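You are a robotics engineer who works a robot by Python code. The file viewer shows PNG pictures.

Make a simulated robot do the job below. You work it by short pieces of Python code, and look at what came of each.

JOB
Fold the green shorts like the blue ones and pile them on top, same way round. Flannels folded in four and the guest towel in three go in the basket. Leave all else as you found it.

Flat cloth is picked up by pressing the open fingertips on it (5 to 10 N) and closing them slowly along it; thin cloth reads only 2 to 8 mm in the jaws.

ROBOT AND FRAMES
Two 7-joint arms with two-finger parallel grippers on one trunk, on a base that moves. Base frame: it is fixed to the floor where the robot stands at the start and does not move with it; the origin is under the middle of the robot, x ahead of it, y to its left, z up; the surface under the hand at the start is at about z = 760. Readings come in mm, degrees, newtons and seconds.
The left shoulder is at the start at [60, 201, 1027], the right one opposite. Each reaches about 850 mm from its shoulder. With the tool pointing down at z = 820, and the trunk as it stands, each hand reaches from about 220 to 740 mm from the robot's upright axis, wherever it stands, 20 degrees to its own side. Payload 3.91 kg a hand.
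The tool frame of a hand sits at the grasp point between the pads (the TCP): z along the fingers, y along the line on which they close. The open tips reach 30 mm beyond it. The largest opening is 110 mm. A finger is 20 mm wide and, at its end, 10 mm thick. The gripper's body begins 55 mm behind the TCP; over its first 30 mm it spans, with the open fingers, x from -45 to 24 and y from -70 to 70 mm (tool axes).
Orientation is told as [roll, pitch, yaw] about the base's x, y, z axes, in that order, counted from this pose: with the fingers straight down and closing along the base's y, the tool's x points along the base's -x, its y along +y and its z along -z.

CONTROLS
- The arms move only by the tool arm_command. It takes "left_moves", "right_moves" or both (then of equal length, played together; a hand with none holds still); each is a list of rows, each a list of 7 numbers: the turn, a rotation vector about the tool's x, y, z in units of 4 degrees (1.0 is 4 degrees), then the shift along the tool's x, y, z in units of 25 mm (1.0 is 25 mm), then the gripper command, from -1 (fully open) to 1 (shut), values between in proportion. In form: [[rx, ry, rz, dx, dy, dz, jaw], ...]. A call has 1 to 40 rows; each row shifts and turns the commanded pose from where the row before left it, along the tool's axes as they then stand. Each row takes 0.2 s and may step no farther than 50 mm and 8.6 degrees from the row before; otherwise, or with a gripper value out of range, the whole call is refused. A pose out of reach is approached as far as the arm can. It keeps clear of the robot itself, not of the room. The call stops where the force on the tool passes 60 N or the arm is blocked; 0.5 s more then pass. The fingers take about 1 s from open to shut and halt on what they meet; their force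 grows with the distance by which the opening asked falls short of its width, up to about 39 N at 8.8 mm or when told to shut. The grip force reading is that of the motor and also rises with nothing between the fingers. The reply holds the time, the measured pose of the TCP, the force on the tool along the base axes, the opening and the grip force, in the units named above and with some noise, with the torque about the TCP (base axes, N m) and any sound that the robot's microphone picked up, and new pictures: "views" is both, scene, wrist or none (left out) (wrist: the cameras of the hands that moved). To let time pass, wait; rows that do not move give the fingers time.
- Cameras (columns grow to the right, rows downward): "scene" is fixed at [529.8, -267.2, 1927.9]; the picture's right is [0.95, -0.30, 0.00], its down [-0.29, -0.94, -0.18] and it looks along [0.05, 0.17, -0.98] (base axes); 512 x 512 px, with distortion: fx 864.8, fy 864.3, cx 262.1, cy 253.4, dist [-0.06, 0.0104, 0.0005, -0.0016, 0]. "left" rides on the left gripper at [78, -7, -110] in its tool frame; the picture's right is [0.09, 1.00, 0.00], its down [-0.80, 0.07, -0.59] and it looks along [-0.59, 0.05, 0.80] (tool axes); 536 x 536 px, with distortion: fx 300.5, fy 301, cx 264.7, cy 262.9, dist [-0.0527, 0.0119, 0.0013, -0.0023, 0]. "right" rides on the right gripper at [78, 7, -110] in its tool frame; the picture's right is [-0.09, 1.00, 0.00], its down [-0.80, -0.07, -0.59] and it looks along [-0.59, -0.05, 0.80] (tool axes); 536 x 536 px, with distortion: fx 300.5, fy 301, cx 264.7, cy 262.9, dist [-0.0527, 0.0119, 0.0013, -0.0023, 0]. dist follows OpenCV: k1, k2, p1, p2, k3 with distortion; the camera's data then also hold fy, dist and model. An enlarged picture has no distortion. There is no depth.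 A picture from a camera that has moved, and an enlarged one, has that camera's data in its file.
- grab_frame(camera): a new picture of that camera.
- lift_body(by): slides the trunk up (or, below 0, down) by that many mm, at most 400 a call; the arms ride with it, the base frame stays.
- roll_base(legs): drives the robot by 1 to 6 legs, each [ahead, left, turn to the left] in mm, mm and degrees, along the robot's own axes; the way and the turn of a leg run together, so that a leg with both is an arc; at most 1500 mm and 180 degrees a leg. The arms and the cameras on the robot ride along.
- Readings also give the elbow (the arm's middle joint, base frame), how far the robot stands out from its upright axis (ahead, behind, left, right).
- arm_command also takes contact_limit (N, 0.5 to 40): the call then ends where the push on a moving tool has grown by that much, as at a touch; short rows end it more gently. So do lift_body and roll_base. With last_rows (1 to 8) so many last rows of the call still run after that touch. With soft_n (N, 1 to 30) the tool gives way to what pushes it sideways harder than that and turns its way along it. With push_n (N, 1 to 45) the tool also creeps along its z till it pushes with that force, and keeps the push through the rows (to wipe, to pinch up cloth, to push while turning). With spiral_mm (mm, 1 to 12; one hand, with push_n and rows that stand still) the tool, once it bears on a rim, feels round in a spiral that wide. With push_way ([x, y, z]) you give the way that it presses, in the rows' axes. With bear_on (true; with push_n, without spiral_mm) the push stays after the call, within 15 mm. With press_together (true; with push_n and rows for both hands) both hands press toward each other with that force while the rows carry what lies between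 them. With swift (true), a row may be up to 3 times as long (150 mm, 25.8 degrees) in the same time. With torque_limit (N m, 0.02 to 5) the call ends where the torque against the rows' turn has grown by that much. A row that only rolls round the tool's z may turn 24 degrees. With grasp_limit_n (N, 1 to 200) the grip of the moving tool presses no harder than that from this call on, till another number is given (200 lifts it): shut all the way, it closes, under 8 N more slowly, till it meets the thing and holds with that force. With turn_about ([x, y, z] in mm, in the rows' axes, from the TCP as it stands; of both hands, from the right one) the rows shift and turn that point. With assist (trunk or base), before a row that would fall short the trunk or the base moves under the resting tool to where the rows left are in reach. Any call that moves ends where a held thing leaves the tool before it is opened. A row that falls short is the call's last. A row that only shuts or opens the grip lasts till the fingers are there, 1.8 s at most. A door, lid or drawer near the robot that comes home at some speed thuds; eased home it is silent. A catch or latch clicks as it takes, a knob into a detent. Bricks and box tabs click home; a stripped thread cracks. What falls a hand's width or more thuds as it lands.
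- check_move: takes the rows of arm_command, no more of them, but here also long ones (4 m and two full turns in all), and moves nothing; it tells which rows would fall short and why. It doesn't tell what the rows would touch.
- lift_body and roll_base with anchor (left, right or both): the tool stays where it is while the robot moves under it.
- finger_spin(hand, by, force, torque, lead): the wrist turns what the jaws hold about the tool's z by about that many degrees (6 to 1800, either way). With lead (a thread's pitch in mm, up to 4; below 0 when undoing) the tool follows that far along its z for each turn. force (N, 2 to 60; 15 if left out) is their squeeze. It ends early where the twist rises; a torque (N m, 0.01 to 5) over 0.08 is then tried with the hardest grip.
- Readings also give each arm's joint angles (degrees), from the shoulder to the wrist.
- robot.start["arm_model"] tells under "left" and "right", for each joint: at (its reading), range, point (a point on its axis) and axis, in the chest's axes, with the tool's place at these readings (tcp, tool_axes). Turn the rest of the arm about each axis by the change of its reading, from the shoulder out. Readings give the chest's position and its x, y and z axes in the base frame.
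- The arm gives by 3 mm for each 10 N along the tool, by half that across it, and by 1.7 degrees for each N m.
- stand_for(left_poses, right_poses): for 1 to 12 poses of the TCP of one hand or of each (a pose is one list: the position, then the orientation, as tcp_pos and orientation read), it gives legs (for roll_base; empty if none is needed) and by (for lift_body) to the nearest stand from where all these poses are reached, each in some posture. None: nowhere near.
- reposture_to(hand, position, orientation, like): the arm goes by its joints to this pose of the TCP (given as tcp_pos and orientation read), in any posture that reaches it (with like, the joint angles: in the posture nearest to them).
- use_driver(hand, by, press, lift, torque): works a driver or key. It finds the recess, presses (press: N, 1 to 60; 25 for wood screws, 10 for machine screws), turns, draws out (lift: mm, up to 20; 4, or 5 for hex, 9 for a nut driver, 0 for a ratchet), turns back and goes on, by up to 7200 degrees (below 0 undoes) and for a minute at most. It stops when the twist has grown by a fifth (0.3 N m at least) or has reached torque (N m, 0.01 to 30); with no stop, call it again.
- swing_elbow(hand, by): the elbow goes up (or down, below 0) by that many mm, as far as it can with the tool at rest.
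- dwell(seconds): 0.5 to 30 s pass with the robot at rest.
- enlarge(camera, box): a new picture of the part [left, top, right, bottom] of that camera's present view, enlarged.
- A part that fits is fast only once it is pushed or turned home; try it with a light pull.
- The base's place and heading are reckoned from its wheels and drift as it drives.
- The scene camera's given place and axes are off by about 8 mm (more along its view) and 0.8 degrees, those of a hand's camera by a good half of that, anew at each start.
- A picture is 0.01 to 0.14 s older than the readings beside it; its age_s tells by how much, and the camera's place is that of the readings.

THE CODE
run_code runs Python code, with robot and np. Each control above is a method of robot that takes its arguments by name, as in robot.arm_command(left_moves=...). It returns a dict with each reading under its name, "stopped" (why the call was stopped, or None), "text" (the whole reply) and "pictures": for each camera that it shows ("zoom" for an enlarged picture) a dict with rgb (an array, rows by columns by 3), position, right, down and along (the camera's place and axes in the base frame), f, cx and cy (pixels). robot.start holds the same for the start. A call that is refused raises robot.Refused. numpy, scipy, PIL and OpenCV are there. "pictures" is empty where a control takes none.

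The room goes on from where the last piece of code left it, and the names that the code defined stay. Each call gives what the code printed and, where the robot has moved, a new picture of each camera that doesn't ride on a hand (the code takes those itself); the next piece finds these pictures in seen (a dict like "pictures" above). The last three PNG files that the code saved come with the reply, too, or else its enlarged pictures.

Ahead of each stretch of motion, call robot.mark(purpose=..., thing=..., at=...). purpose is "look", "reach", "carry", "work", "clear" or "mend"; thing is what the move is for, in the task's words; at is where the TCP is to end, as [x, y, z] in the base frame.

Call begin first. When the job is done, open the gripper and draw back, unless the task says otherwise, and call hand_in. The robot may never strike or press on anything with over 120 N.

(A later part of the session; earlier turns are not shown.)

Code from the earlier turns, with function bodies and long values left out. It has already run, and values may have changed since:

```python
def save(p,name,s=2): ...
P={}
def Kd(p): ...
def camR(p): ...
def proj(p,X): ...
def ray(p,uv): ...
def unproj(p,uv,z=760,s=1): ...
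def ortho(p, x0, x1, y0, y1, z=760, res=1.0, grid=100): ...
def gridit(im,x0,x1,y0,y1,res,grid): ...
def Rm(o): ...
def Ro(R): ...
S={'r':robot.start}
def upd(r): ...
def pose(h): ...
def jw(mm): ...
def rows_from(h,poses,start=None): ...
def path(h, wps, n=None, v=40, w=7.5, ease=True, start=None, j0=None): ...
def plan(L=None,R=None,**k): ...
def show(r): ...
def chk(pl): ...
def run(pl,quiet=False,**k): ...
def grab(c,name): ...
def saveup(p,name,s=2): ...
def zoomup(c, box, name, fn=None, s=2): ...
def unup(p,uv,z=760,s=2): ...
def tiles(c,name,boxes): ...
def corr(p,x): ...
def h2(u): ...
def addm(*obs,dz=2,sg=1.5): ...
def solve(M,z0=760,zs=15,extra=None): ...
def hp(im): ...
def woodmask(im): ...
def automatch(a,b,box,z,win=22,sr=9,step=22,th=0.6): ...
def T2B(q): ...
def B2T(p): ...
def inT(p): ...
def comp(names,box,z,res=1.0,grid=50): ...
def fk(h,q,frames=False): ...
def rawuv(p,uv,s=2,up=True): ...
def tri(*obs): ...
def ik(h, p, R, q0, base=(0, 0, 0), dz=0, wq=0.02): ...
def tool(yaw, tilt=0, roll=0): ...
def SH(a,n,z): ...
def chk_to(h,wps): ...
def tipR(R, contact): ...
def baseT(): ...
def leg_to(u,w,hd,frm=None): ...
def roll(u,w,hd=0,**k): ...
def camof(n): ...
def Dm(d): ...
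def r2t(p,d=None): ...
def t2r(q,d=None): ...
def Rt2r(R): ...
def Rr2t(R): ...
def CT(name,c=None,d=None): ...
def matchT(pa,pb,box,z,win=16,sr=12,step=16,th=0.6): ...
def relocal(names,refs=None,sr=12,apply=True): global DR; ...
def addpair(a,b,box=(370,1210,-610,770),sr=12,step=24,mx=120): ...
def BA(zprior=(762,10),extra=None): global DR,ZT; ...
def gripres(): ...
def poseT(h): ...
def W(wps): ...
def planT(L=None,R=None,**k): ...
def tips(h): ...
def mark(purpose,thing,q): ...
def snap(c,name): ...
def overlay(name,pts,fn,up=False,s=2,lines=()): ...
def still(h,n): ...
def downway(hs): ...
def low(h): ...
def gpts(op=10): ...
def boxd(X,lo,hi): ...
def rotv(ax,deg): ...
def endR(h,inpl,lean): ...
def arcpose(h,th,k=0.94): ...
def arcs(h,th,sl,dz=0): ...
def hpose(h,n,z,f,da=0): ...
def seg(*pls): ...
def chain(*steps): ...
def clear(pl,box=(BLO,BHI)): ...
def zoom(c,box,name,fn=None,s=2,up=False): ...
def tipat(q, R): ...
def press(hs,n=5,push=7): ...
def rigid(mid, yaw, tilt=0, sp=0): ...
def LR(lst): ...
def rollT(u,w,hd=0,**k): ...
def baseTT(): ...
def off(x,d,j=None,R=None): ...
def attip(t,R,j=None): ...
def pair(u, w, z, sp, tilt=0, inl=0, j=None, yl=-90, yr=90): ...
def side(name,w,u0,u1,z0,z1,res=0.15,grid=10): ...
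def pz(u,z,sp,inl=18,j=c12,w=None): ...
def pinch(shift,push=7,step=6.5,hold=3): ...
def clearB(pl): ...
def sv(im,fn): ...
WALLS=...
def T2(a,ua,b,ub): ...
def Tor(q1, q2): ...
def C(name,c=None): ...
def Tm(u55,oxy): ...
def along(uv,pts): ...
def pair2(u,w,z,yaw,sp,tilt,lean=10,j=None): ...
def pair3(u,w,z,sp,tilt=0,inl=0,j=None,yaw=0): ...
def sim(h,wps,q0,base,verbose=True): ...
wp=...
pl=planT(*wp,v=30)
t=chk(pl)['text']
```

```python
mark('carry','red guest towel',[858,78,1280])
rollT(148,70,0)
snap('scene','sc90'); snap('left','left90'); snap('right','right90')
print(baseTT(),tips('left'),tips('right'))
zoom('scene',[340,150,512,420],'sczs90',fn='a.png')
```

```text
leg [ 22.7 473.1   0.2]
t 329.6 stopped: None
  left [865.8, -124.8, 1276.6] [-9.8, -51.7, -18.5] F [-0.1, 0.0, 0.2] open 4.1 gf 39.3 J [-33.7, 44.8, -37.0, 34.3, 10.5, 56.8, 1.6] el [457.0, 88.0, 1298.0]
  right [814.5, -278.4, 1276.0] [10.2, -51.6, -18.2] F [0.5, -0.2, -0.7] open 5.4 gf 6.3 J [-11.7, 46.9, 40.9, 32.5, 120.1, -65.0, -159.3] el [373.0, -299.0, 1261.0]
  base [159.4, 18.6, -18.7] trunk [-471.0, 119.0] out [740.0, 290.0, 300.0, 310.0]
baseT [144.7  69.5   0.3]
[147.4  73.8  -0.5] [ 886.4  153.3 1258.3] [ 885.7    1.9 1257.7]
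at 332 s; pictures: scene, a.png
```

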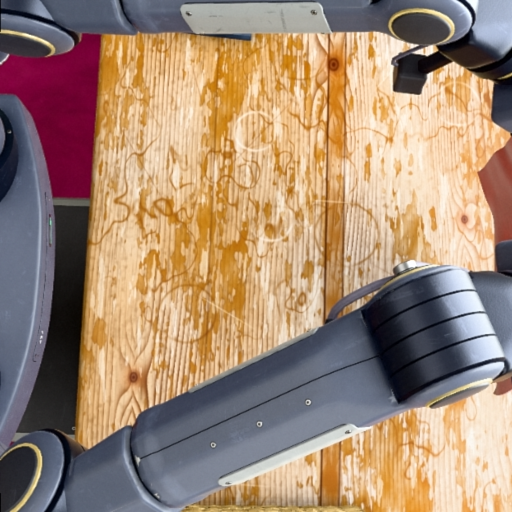

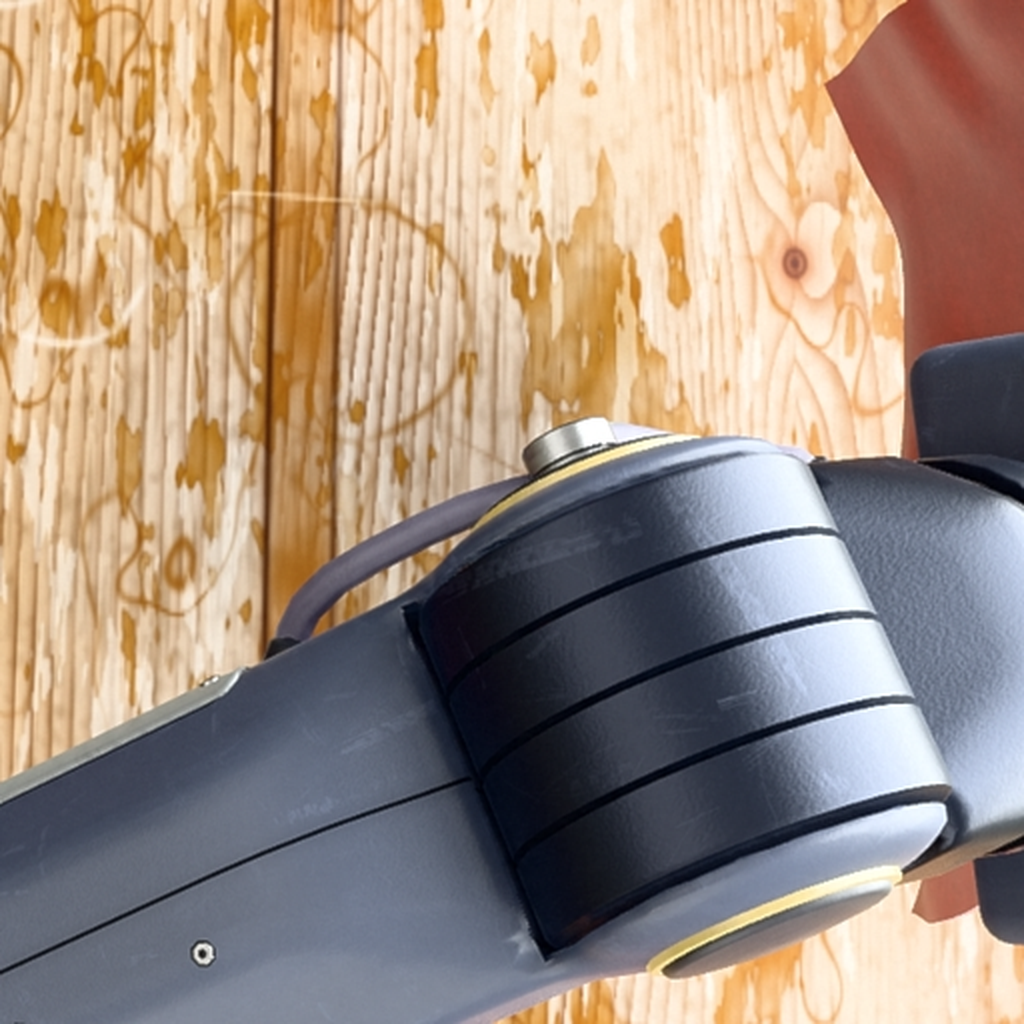

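```python
z_=CT('sczs90')
for z in(765,800,830,860,900): print(z,np.round(unproj(z_,[(826,84),(903,250),(913,913)],z,s=2)).tolist())
WC=80
wp=LR([pair2(915,WC,1235,0,160,54,10),pair2(900,WC,1195,0,165,50,10),pair2(820,WC,1110,0,166,40,10),pair2(700,WC,985,0,166,26,10),pair2(590,WC,875,0,166,12,10),pair2(505,WC,806,0,166,0,8)])
pl=planT(*wp,v=30); clear(pl); t=chk(pl)['text']; print(t[:900])
```

```text
765 [[890.0, 239.0, 765.0], [917.0, 177.0, 765.0], [916.0, -61.0, 765.0]]
800 [[881.0, 229.0, 800.0], [908.0, 170.0, 800.0], [906.0, -62.0, 800.0]]
830 [[873.0, 221.0, 830.0], [899.0, 163.0, 830.0], [898.0, -62.0, 830.0]]
860 [[866.0, 212.0, 860.0], [891.0, 156.0, 860.0], [889.0, -63.0, 860.0]]
900 [[855.0, 201.0, 900.0], [879.0, 147.0, 900.0], [878.0, -64.0, 900.0]]
left 21 rows; basket 330 min z 806.6
right 21 rows; basket 140 min z 806.6
hands apart 75
every row is in reach
every row is in reach
at 335 s; pictures: scene
```

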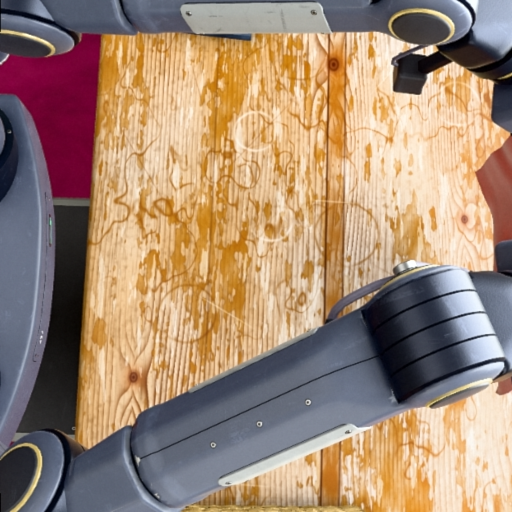

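```python
wp=LR([pair2(922,WC,1228,0,160,55,10),pair2(905,WC,1190,0,165,51,10),pair2(835,WC,1128,0,166,42,10),pair2(700,WC,992,0,166,26,10),pair2(575,WC,872,0,166,10,10),pair2(478,WC,808,0,166,-4,8)])
pl=planT(*wp,v=30); clear(pl); t=chk(pl)['text']; print(t[:900])
if 'every row' in t:
    mark('work','red guest towel',[480,WC,838])
    run(pl)
    snap('scene','sc91'); snap('left','left91'); snap('right','right91')
    saveup(P['left91'],'a.png',2); saveup(P['right91'],'b.png',2); save(P['sc91'],'c.png',2)
```

```text
left 22 rows; basket 330 min z 807.9
right 22 rows; basket 140 min z 807.9
hands apart 74
every row is in reach
every row is in reach
t 343.8 stopped: None
  left [504.7, 3.5, 836.6] [-7.9, 4.2, -18.1] F [0.2, 0.8, 0.0] open 4.1 gf 39.0 J [-39.5, 38.8, -29.0, 126.5, 16.0, 26.5, 1.8] el [426.0, 104.0, 1321.0]
  right [450.0, -162.4, 837.0] [8.0, 4.0, -18.1] F [0.7, 0.0, -0.1] open 5.4 gf 6.7 J [9.3, 41.3, 32.3, 125.3, 126.6, -39.9, -113.9] el [324.0, -376.0, 1253.0]
  base [159.3, 18.5, -18.7] trunk [-471.0, 119.0] out [400.0, 290.0, 300.0, 400.0]
at 344 s; pictures: scene, a.png, b.png, c.png
```

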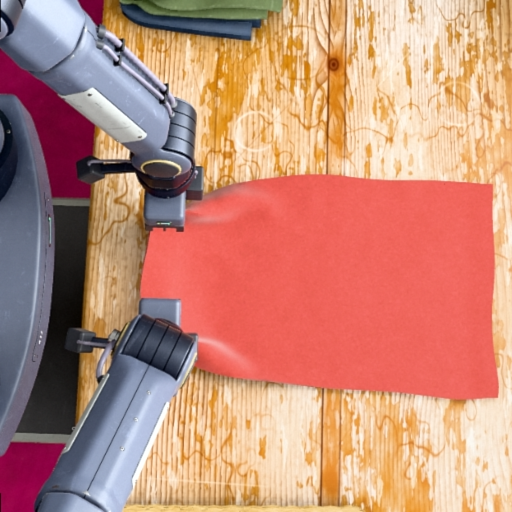

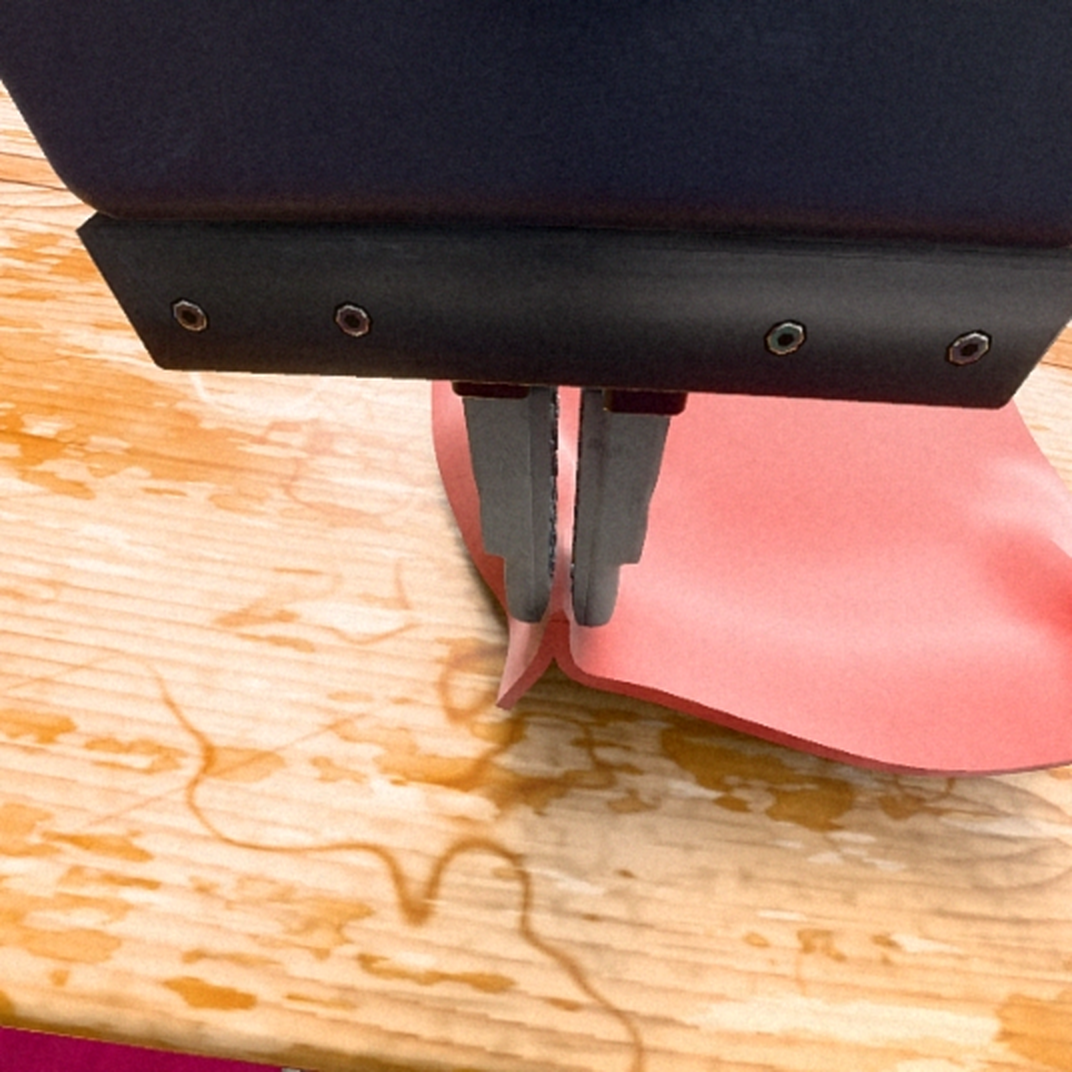

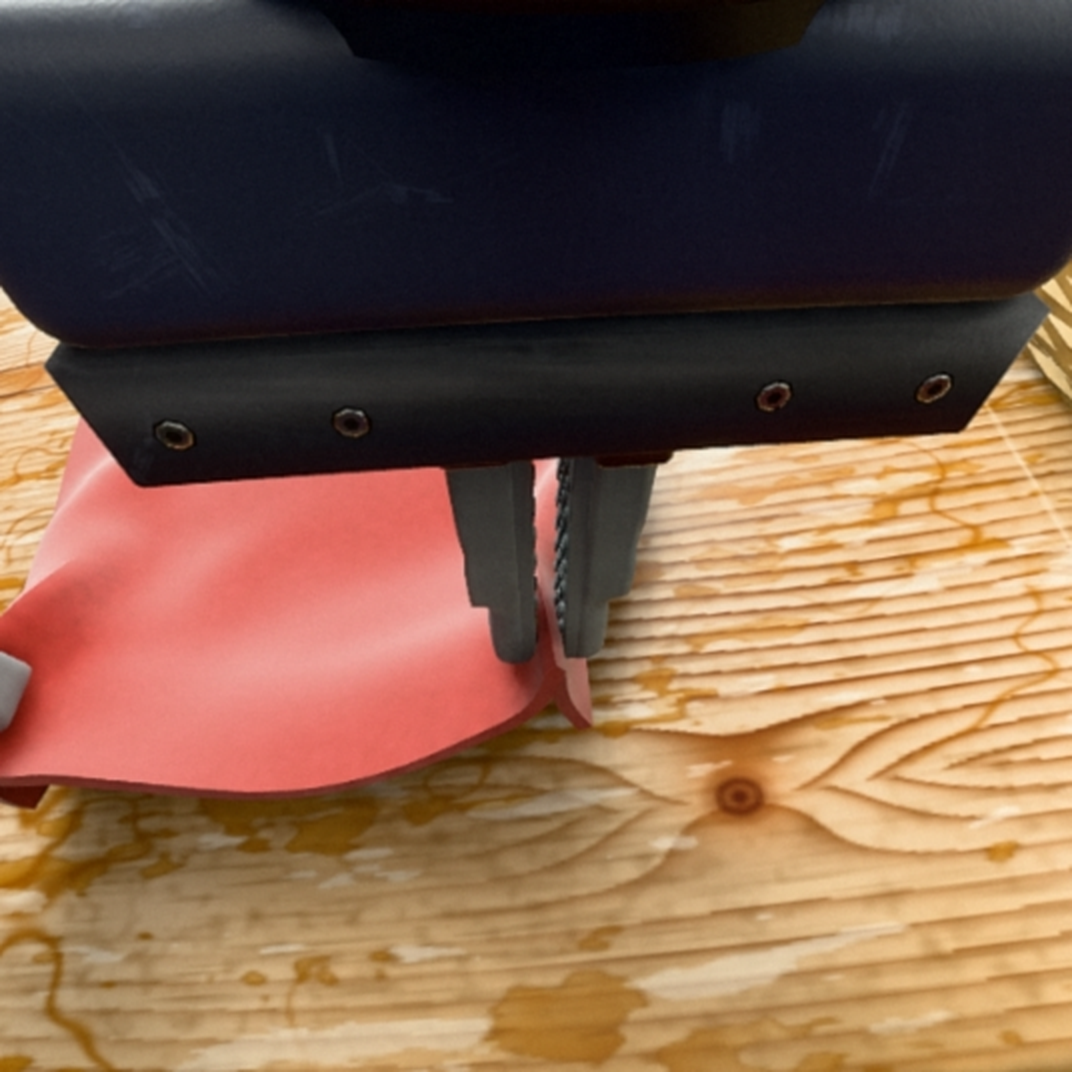

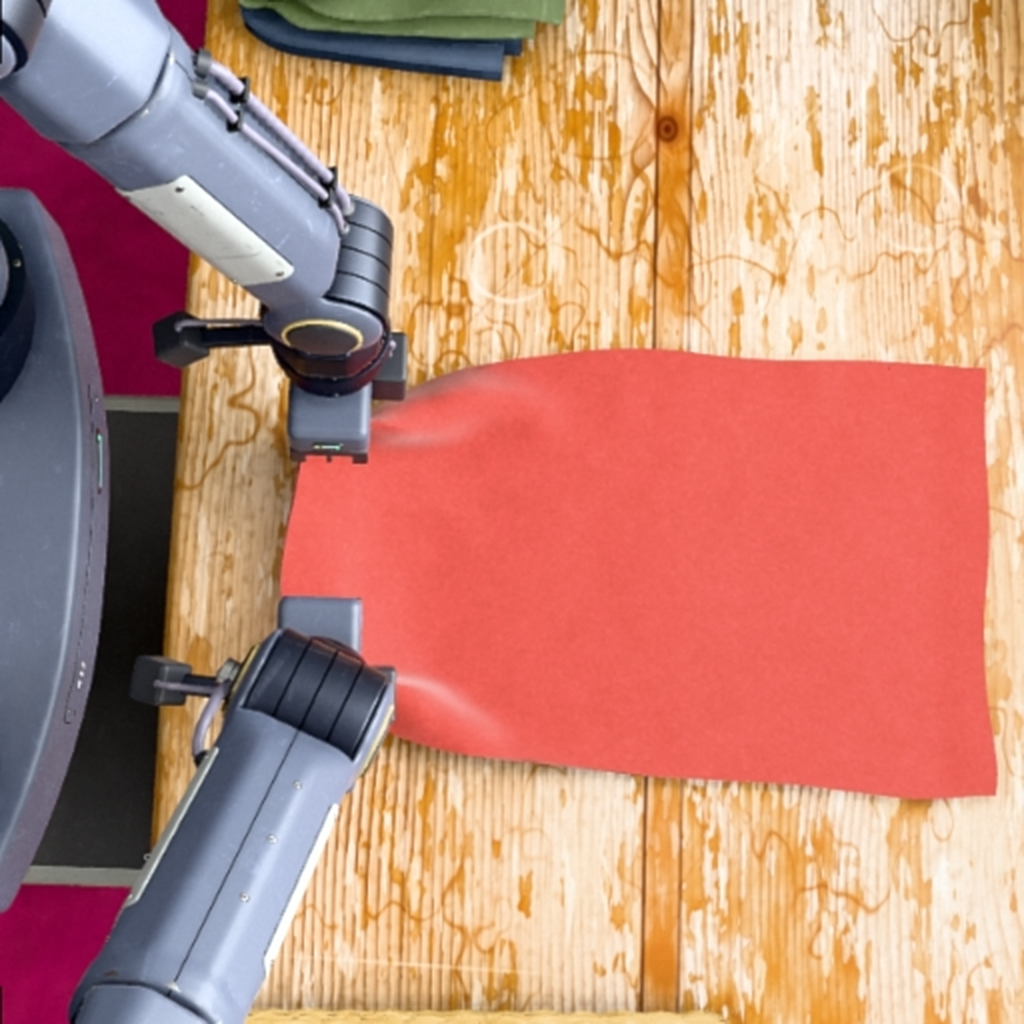

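```python
s1=LR([pair2(468,WC,783,0,166,-4,6),pair2(465,WC,767,0,168,-3,3)])
s2=LR([pair2(465,WC,766.5,0,212,-3,2,jw(54))])
s3=LR([pair2(467,WC,792,0,216,-2,2,jw(58))])
pl=chain((*s1,dict(v=14)),(*s2,dict(n=6,ease=False)),(*s3,dict(n=2,ease=False)))
clear(pl); t=chk(pl)['text']; print(t[:400])
if 'every row' in t:
    mark('clear','red guest towel',[467,WC,822])
    run(pl)
    snap('right','right92'); snap('left','left92'); snap('scene','sc92')
    relocal(['left92','right92'],refs=['sc18'],sr=18)
    saveup(P['left92'],'a.png',2); saveup(P['right92'],'b.png',2); sv(ortho(CT('sc92'),400,950,-120,280,z=764,res=0.5,grid=50),'c.png')
```

```text
left 12 rows; basket 321 min z 766.7
right 12 rows; basket 122 min z 766.7
hands apart 65
every row is in reach
every row is in reach
t 346.8 stopped: None
  left [499.4, 27.9, 821.7] [-2.2, 1.9, -18.3] F [-0.4, 0.4, 0.2] open 57.6 gf 0.0 J [-43.9, 41.5, -33.4, 130.4, 13.7, 20.7, 3.8] el [417.0, 83.0, 1318.0]
  right [431.7, -178.9, 822.2] [1.9, 2.2, -18.5] F [0.3, 0.0, 0.2] open 57.6 gf 0.0 J [3.6, 40.6, 25.2, 128.8, 119.9, -38.6, -106.7] el [329.0, -357.0, 1263.0]
  base [159.3, 18.5, -18.7] trunk [-471.0, 119.0] out [380.0, 290.0, 300.0, 380.0]
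left92 sc18 61 [-3.4 -3.2] [0.4 1. ]
right92 sc18 44 [-2.1 -4.3] [0.5 0.6]
shift at [462.1 127.9] [-2.9, -3.57, 0.22] med res 0.4376904302071125 DR [-0.58, 0.9, -0.55]
at 347 s; pictures: scene, a.png, b.png, c.png
```

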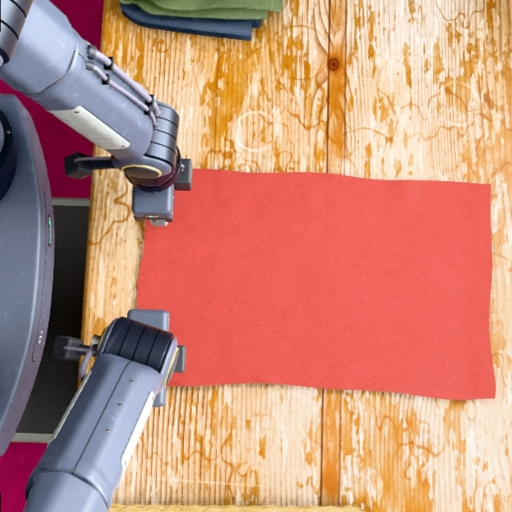

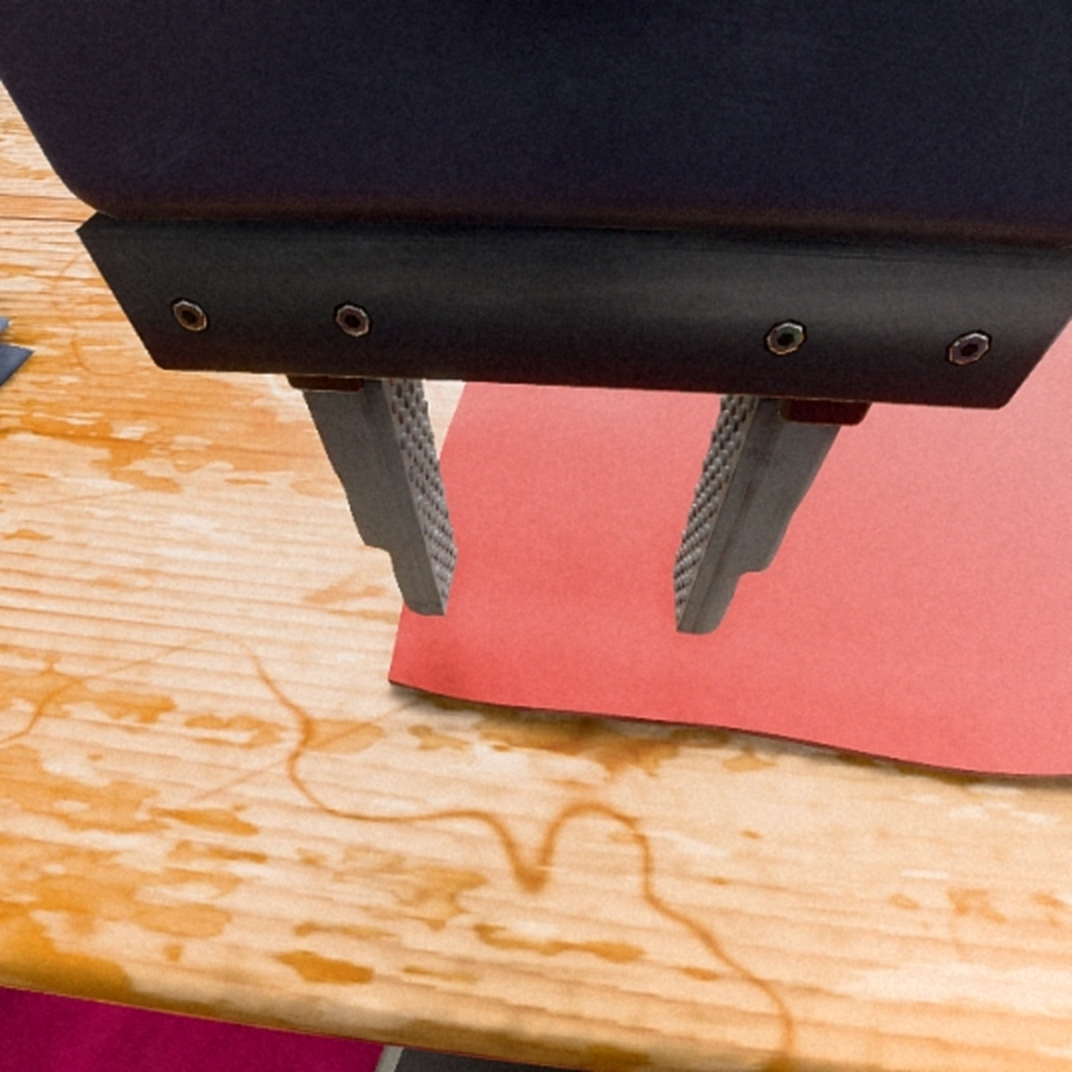

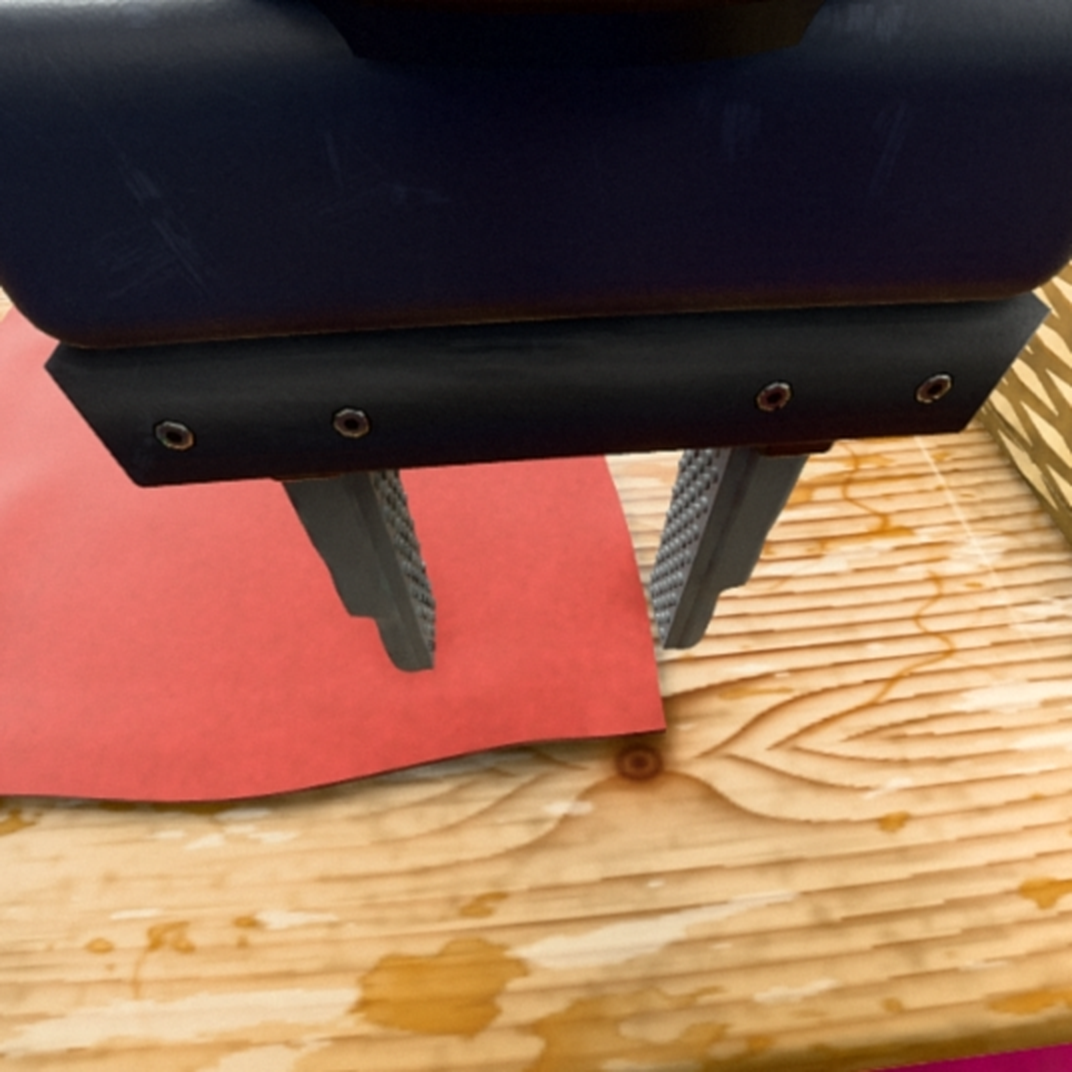

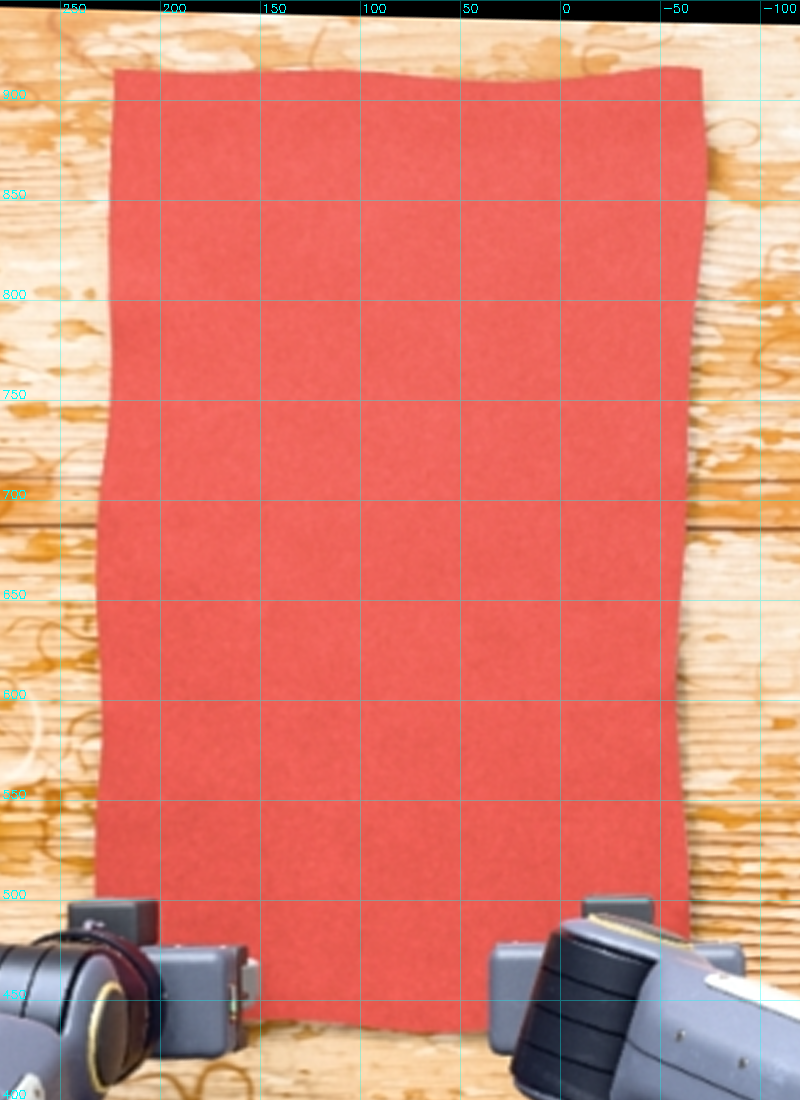

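```python
print(unup(CT('left92'),[(389,681),(700,725),(1000,773)],764)[:,:2],unup(CT('right92'),[(665,728),(420,762),(180,800)],764)[:,:2])
UM,WM,SP=590,86,232
def pair4(u,w,z,sp,tilt=0,inl=0,j=None,yr=90):
    Bm=rotv([0,1,0],-tilt); c=np.array([u,w,z],float); e=np.array([0,1.,0])
    return {'left':attip(c+e*sp/2,Bm@tool(-90,inl),j),'right':attip(c-e*sp/2,Bm@tool(yr,inl if yr>0 else -inl),j)}
for yr in(90,-90):
    mid={'left':attip([525,195,828],tool(-45,2),jw(58)),'right':attip([525,-28,828],tool(yr/2,2),jw(58))}
    wp=LR([mid,pair4(UM,WM,798,SP,0,2,jw(58),yr),pair4(UM,WM,769,SP,0,2,jw(58),yr),pair4(UM+20,WM,1000,SP,0,0,1,yr),pair4(UM+20,WM,1185,SP,0,0,1,yr)])
    pl=planT(*wp,v=36); clear(pl); t=chk(pl)['text']; print(yr,t[:500])
```

```text
[[444.7 230.9]
 [440.8 142.3]
 [434.4  59.6]] [[442.3 -62.9]
 [439.6   6.9]
 [434.9  74.4]]
left 29 rows; basket 335 min z 774.5
right 29 rows; basket 87 min z 774.3
hands apart 82
right hand would fall short: row 11, 12, 13, 14, 15, 21, 22, 23, 24, 25, 26, 27, 28 (row 11: joint 7 at its end (1 is at the shoulder); short by 3.0 mm and 2.0 degrees; another posture of the arm reaches the last pose; with assist the robot looks for a place from which the rows are in reach)
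90 right hand would fall short: row 11, 12, 13, 14, 15, 21, 22, 23, 24, 25, 26, 27, 28 (row 11: joint 7 at its end (1 is at the shoulder); short by 3.0 mm and 2.0 degrees; another posture of the arm reaches the last pose; with assist the robot looks for a place from which the rows are in reach)
left 29 rows; basket 335 min z 774.5
right 29 rows; basket 118 min z 774.4
hands apart 51
every row is in reach
-90 every row is in reach
at 347 s; pictures: scene
```

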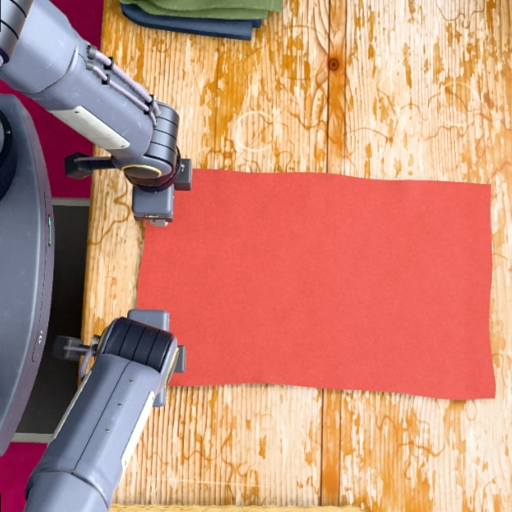

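```python
WB=-406
def slay(): return [pair4(590,WB,1180,SP,8,0,1,-90),pair4(560,WB,1090,SP,0,0,1,-90),pair4(600,WB,1040,SP,0,0,1,-90),pair4(722,WB,925,SP,8,0,1,-90),pair4(660,WB,855,SP,25,0,1,-90),pair4(592,WB,798,SP,35,0,1,-90)]
wl,wr=LR(slay())
qL=np.array(S['r']['left_joint angles']); qR=np.array(S['r']['right_joint angles'])
b0=baseTT(); a_=pair4(UM,WM,769,SP,0,2,1,-90); b_=pair4(UM+20,WM,1185,SP,8,0,1,-90)
print('L'); _,qL2=sim('left',[mid['left'],a_['left'],b_['left']],qL,b0); sim('left',wl,qL2,(125,WB,0))
print('R'); _,qR2=sim('right',[mid['right'],a_['right'],b_['right']],qR,b0); sim('right',wr,qR2,(125,WB,0))
for h,ws in(('left',wl),('right',wr)):
    for p,R_,j in ws:
        X=p+gpts(5)@R_.T; print(h,np.round(p),{k:round(boxd(X,*b)) for k,b in WALLS.items()})
```

```text
L
   [524. 196. 858.] [-37.  36. -28. 122.  -5.  29. -27.] 0.0
   [590. 203. 799.] [-17.  47. -13. 107. -17.  30. -67.] 0.0
   [ 606.  202. 1215.] [-34.  18.  -8.  68. -19.  95. -66.] 0.0
   [ 586. -290. 1210.] [-35.  20.  -7.  69. -19.  94. -64.] 0.0
   [ 560. -290. 1120.] [-32.  19.  -8.  85. -16.  85. -63.] 0.0
   [ 600. -290. 1070.] [-28.  26.  -9.  84. -15.  78. -66.] 0.0
   [ 718. -290.  955.] [-19.  46.  -9.  73. -17.  59. -70.] 0.0
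   [ 647. -290.  882.] [-37.  42. -30. 108. -22.  15. -57.] 0.0
   [ 575. -290.  823.] [-52.  56. -44. 128.  -7. -20. -58.] 0.0
R
   [524. -27. 858.] [ -5.  37.  19. 119. 130. -44. -73.] 0.0
   [590. -31. 799.] [ -6.  49.   8. 106. 139. -37. -43.] 0.0
   [ 606.  -30. 1215.] [-20.  22.  19.  67. 152. -98. -57.] 0.0
   [ 586. -522. 1210.] [-17.  20.  18.  69. 153. -96. -59.] 0.0
   [ 560. -522. 1120.] [-13.  19.  17.  85. 157. -87. -57.] 0.0
   [ 600. -522. 1070.] [-11.  26.  15.  84. 155. -81. -58.] 0.0
   [ 718. -522.  955.] [ -7.  46.  11.  73. 147. -63. -61.] 0.0
   [ 647. -522.  882.] [-21.  39. -10. 108. 125. -22. -30.] 0.0
   [ 575. -522.  823.] [-56.  61. -50. 129. 159.  22. -40.] 0.0
left [ 586. -290. 1210.] {'near': 369, 'far': 351, 'left': 327, 'right': 433}
left [ 560. -290. 1120.] {'near': 278, 'far': 283, 'left': 240, 'right': 372}
left [ 600. -290. 1070.] {'near': 264, 'far': 220, 'left': 192, 'right': 342}
left [ 718. -290.  955.] {'near': 294, 'far': 72, 'left': 85, 'right': 291}
left [ 647. -290.  882.] {'near': 180, 'far': 61, 'left': 51, 'right': 258}
left [ 575. -290.  823.] {'near': 69, 'far': 130, 'left': 31, 'right': 253}
right [ 586. -522. 1210.] {'near': 369, 'far': 351, 'left': 430, 'right': 328}
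right [ 560. -522. 1120.] {'near': 278, 'far': 283, 'left': 368, 'right': 242}
right [ 600. -522. 1070.] {'near': 264, 'far': 220, 'left': 338, 'right': 193}
right [ 718. -522.  955.] {'near': 294, 'far': 72, 'left': 274, 'right': 88}
right [ 647. -522.  882.] {'near': 180, 'far': 61, 'left': 218, 'right': 55}
right [ 575. -522.  823.] {'near': 69, 'far': 130, 'left': 186, 'right': 21}
at 347 s; pictures: none, as the robot has not moved
```

```python
UM,WM,SP=591,85,232
mid={'left':attip([525,195,828],tool(-45,2),jw(58)),'right':attip([525,-30,828],tool(-45,2),jw(58))}
wp=LR([mid,pair4(UM,WM,798,SP,0,2,jw(58),-90),pair4(UM,WM,769,SP,0,2,jw(58),-90)])
pl=planT(*wp,v=25); clear(pl); t=chk(pl)['text']; print(t[:300])
if 'every row' in t:
    mark('reach','red guest towel',[UM,WM,796])
    run(pl,quiet=True); press(['left','right'],n=4,push=8)
    snap('right','right93'); snap('left','left93')
    mark('work','red guest towel',[UM+14,WM,796])
    pinch({'left':[14,0,0],'right':[14,0,0]},step=5,push=8)
    snap('right','right94'); snap('left','left94'); snap('scene','sc94')
    saveup(P['left94'],'a.png',2); saveup(P['right94'],'b.png',2)
```

```text
left 14 rows; basket 335 min z 770.6
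right 14 rows; basket 117 min z 770.6
hands apart 53
every row is in reach
every row is in reach
t 351.1 stopped: None
  left [625.2, 3.5, 793.9] [0.1, -1.9, -108.6] F [-0.4, 0.6, 7.6] open 57.6 gf 0.0 J [-17.1, 48.1, -13.2, 106.7, -17.0, 29.4, -66.9] el [513.0, 121.0, 1265.0]
  right [551.1, -218.3, 794.5] [0.1, 2.0, -108.1] F [-0.1, -0.4, 7.9] open 57.6 gf 0.0 J [-4.8, 49.8, 8.7, 105.0, 136.6, -37.1, -42.2] el [380.0, -325.0, 1240.0]
  base [159.3, 18.5, -18.7] trunk [-471.0, 119.0] out [500.0, 290.0, 290.0, 320.0]
{'left': (array([591.4, 201.1, 763.9]), np.float64(763.7)), 'right': (array([591.3, -30.7, 764.5]), np.float64(764.2))}
t 354.3 stopped: None
  left [638.2, -1.9, 793.5] [-0.1, -1.7, -108.6] F [-3.0, 0.1, 9.3] open 4.4 gf 39.0 J [-16.3, 49.4, -12.5, 103.3, -16.7, 31.7, -67.6] el [519.0, 119.0, 1259.0]
  right [564.5, -221.7, 794.4] [0.4, 1.8, -108.1] F [-0.8, 0.1, 8.5] open 6.1 gf 8.5 J [-4.2, 51.0, 9.4, 102.2, 136.8, -38.6, -43.3] el [384.0, -327.0, 1234.0]
  base [159.3, 18.5, -18.7] trunk [-471.0, 119.0] out [520.0, 290.0, 290.0, 320.0]
{'left': (array([605.4, 200.2, 763.5]), np.float64(763.3)), 'right': (array([605.3, -29.8, 764.4]), np.float64(764.2))}
at 354 s; pictures: scene, a.png, b.png
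```

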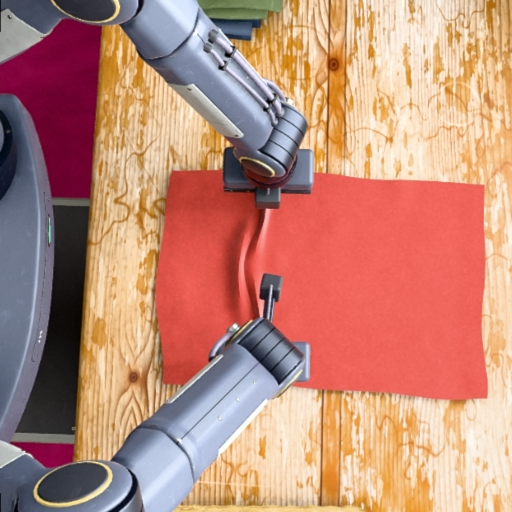

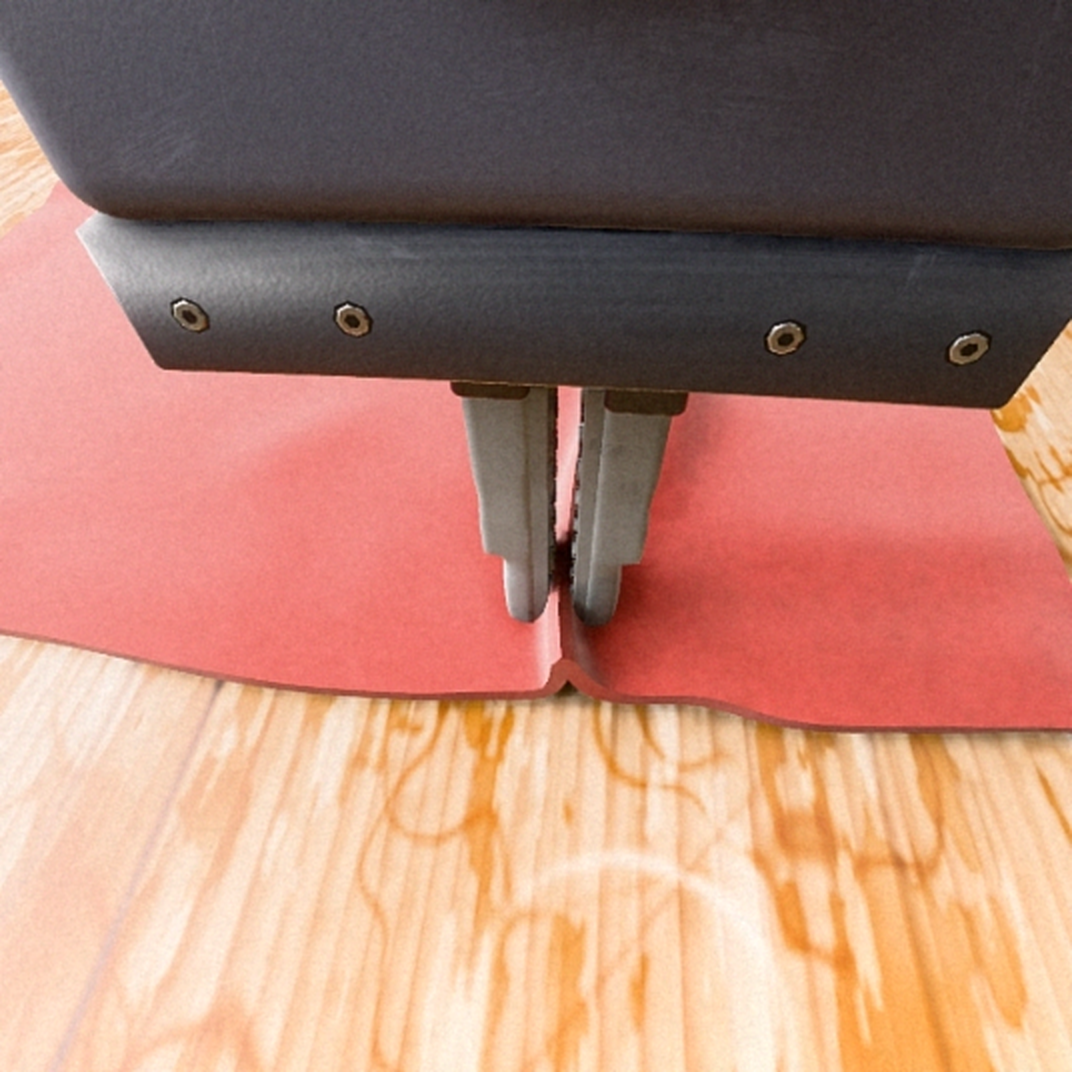

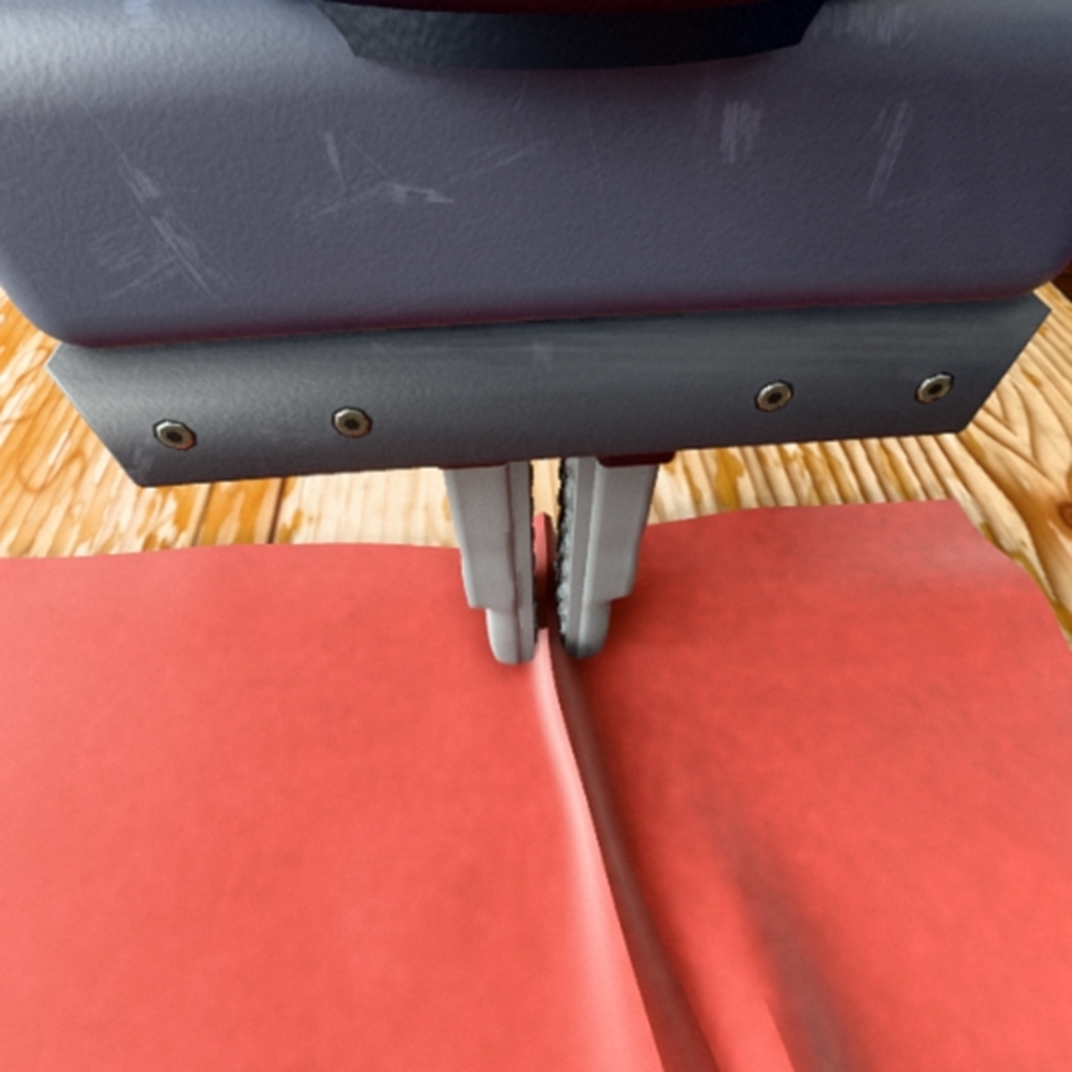

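```python
SP=234
wp=LR([pair4(612,85,860,232,0,1,None,-90),pair4(645,85,990,SP,2,0,None,-90),pair4(655,85,1090,SP,5,0,None,-90),pair4(625,80,1192,SP,6,0,None,-90)])
pl=planT(*wp,v=30); clear(pl); t=chk(pl)['text']; print(t[:300])
if 'every row' in t:
    mark('carry','red guest towel',[622,80,1222])
    run(pl)
    snap('right','right95'); snap('left','left95'); snap('scene','sc95')
    saveup(P['left95'],'a.png',2); saveup(P['right95'],'b.png',2)
```

```text
left 15 rows; basket 366 min z 778.2
right 15 rows; basket 130 min z 779.0
hands apart 80
every row is in reach
every row is in reach
t 358.9 stopped: None
  left [651.7, -8.6, 1218.5] [6.0, -0.5, -108.5] F [-0.4, -0.7, -0.6] open 4.2 gf 39.0 J [-32.9, 22.2, -9.1, 62.1, -17.1, 98.0, -68.6] el [398.0, 196.0, 1345.0]
  right [579.2, -236.0, 1219.2] [5.8, 0.2, -108.5] F [0.6, 0.7, -0.6] open 5.6 gf 6.2 J [-16.3, 25.9, 22.4, 59.5, 150.4, -102.2, -58.9] el [267.0, -298.0, 1327.0]
  base [159.3, 18.5, -18.7] trunk [-471.0, 119.0] out [530.0, 290.0, 320.0, 350.0]
at 360 s; pictures: scene, a.png, b.png
```

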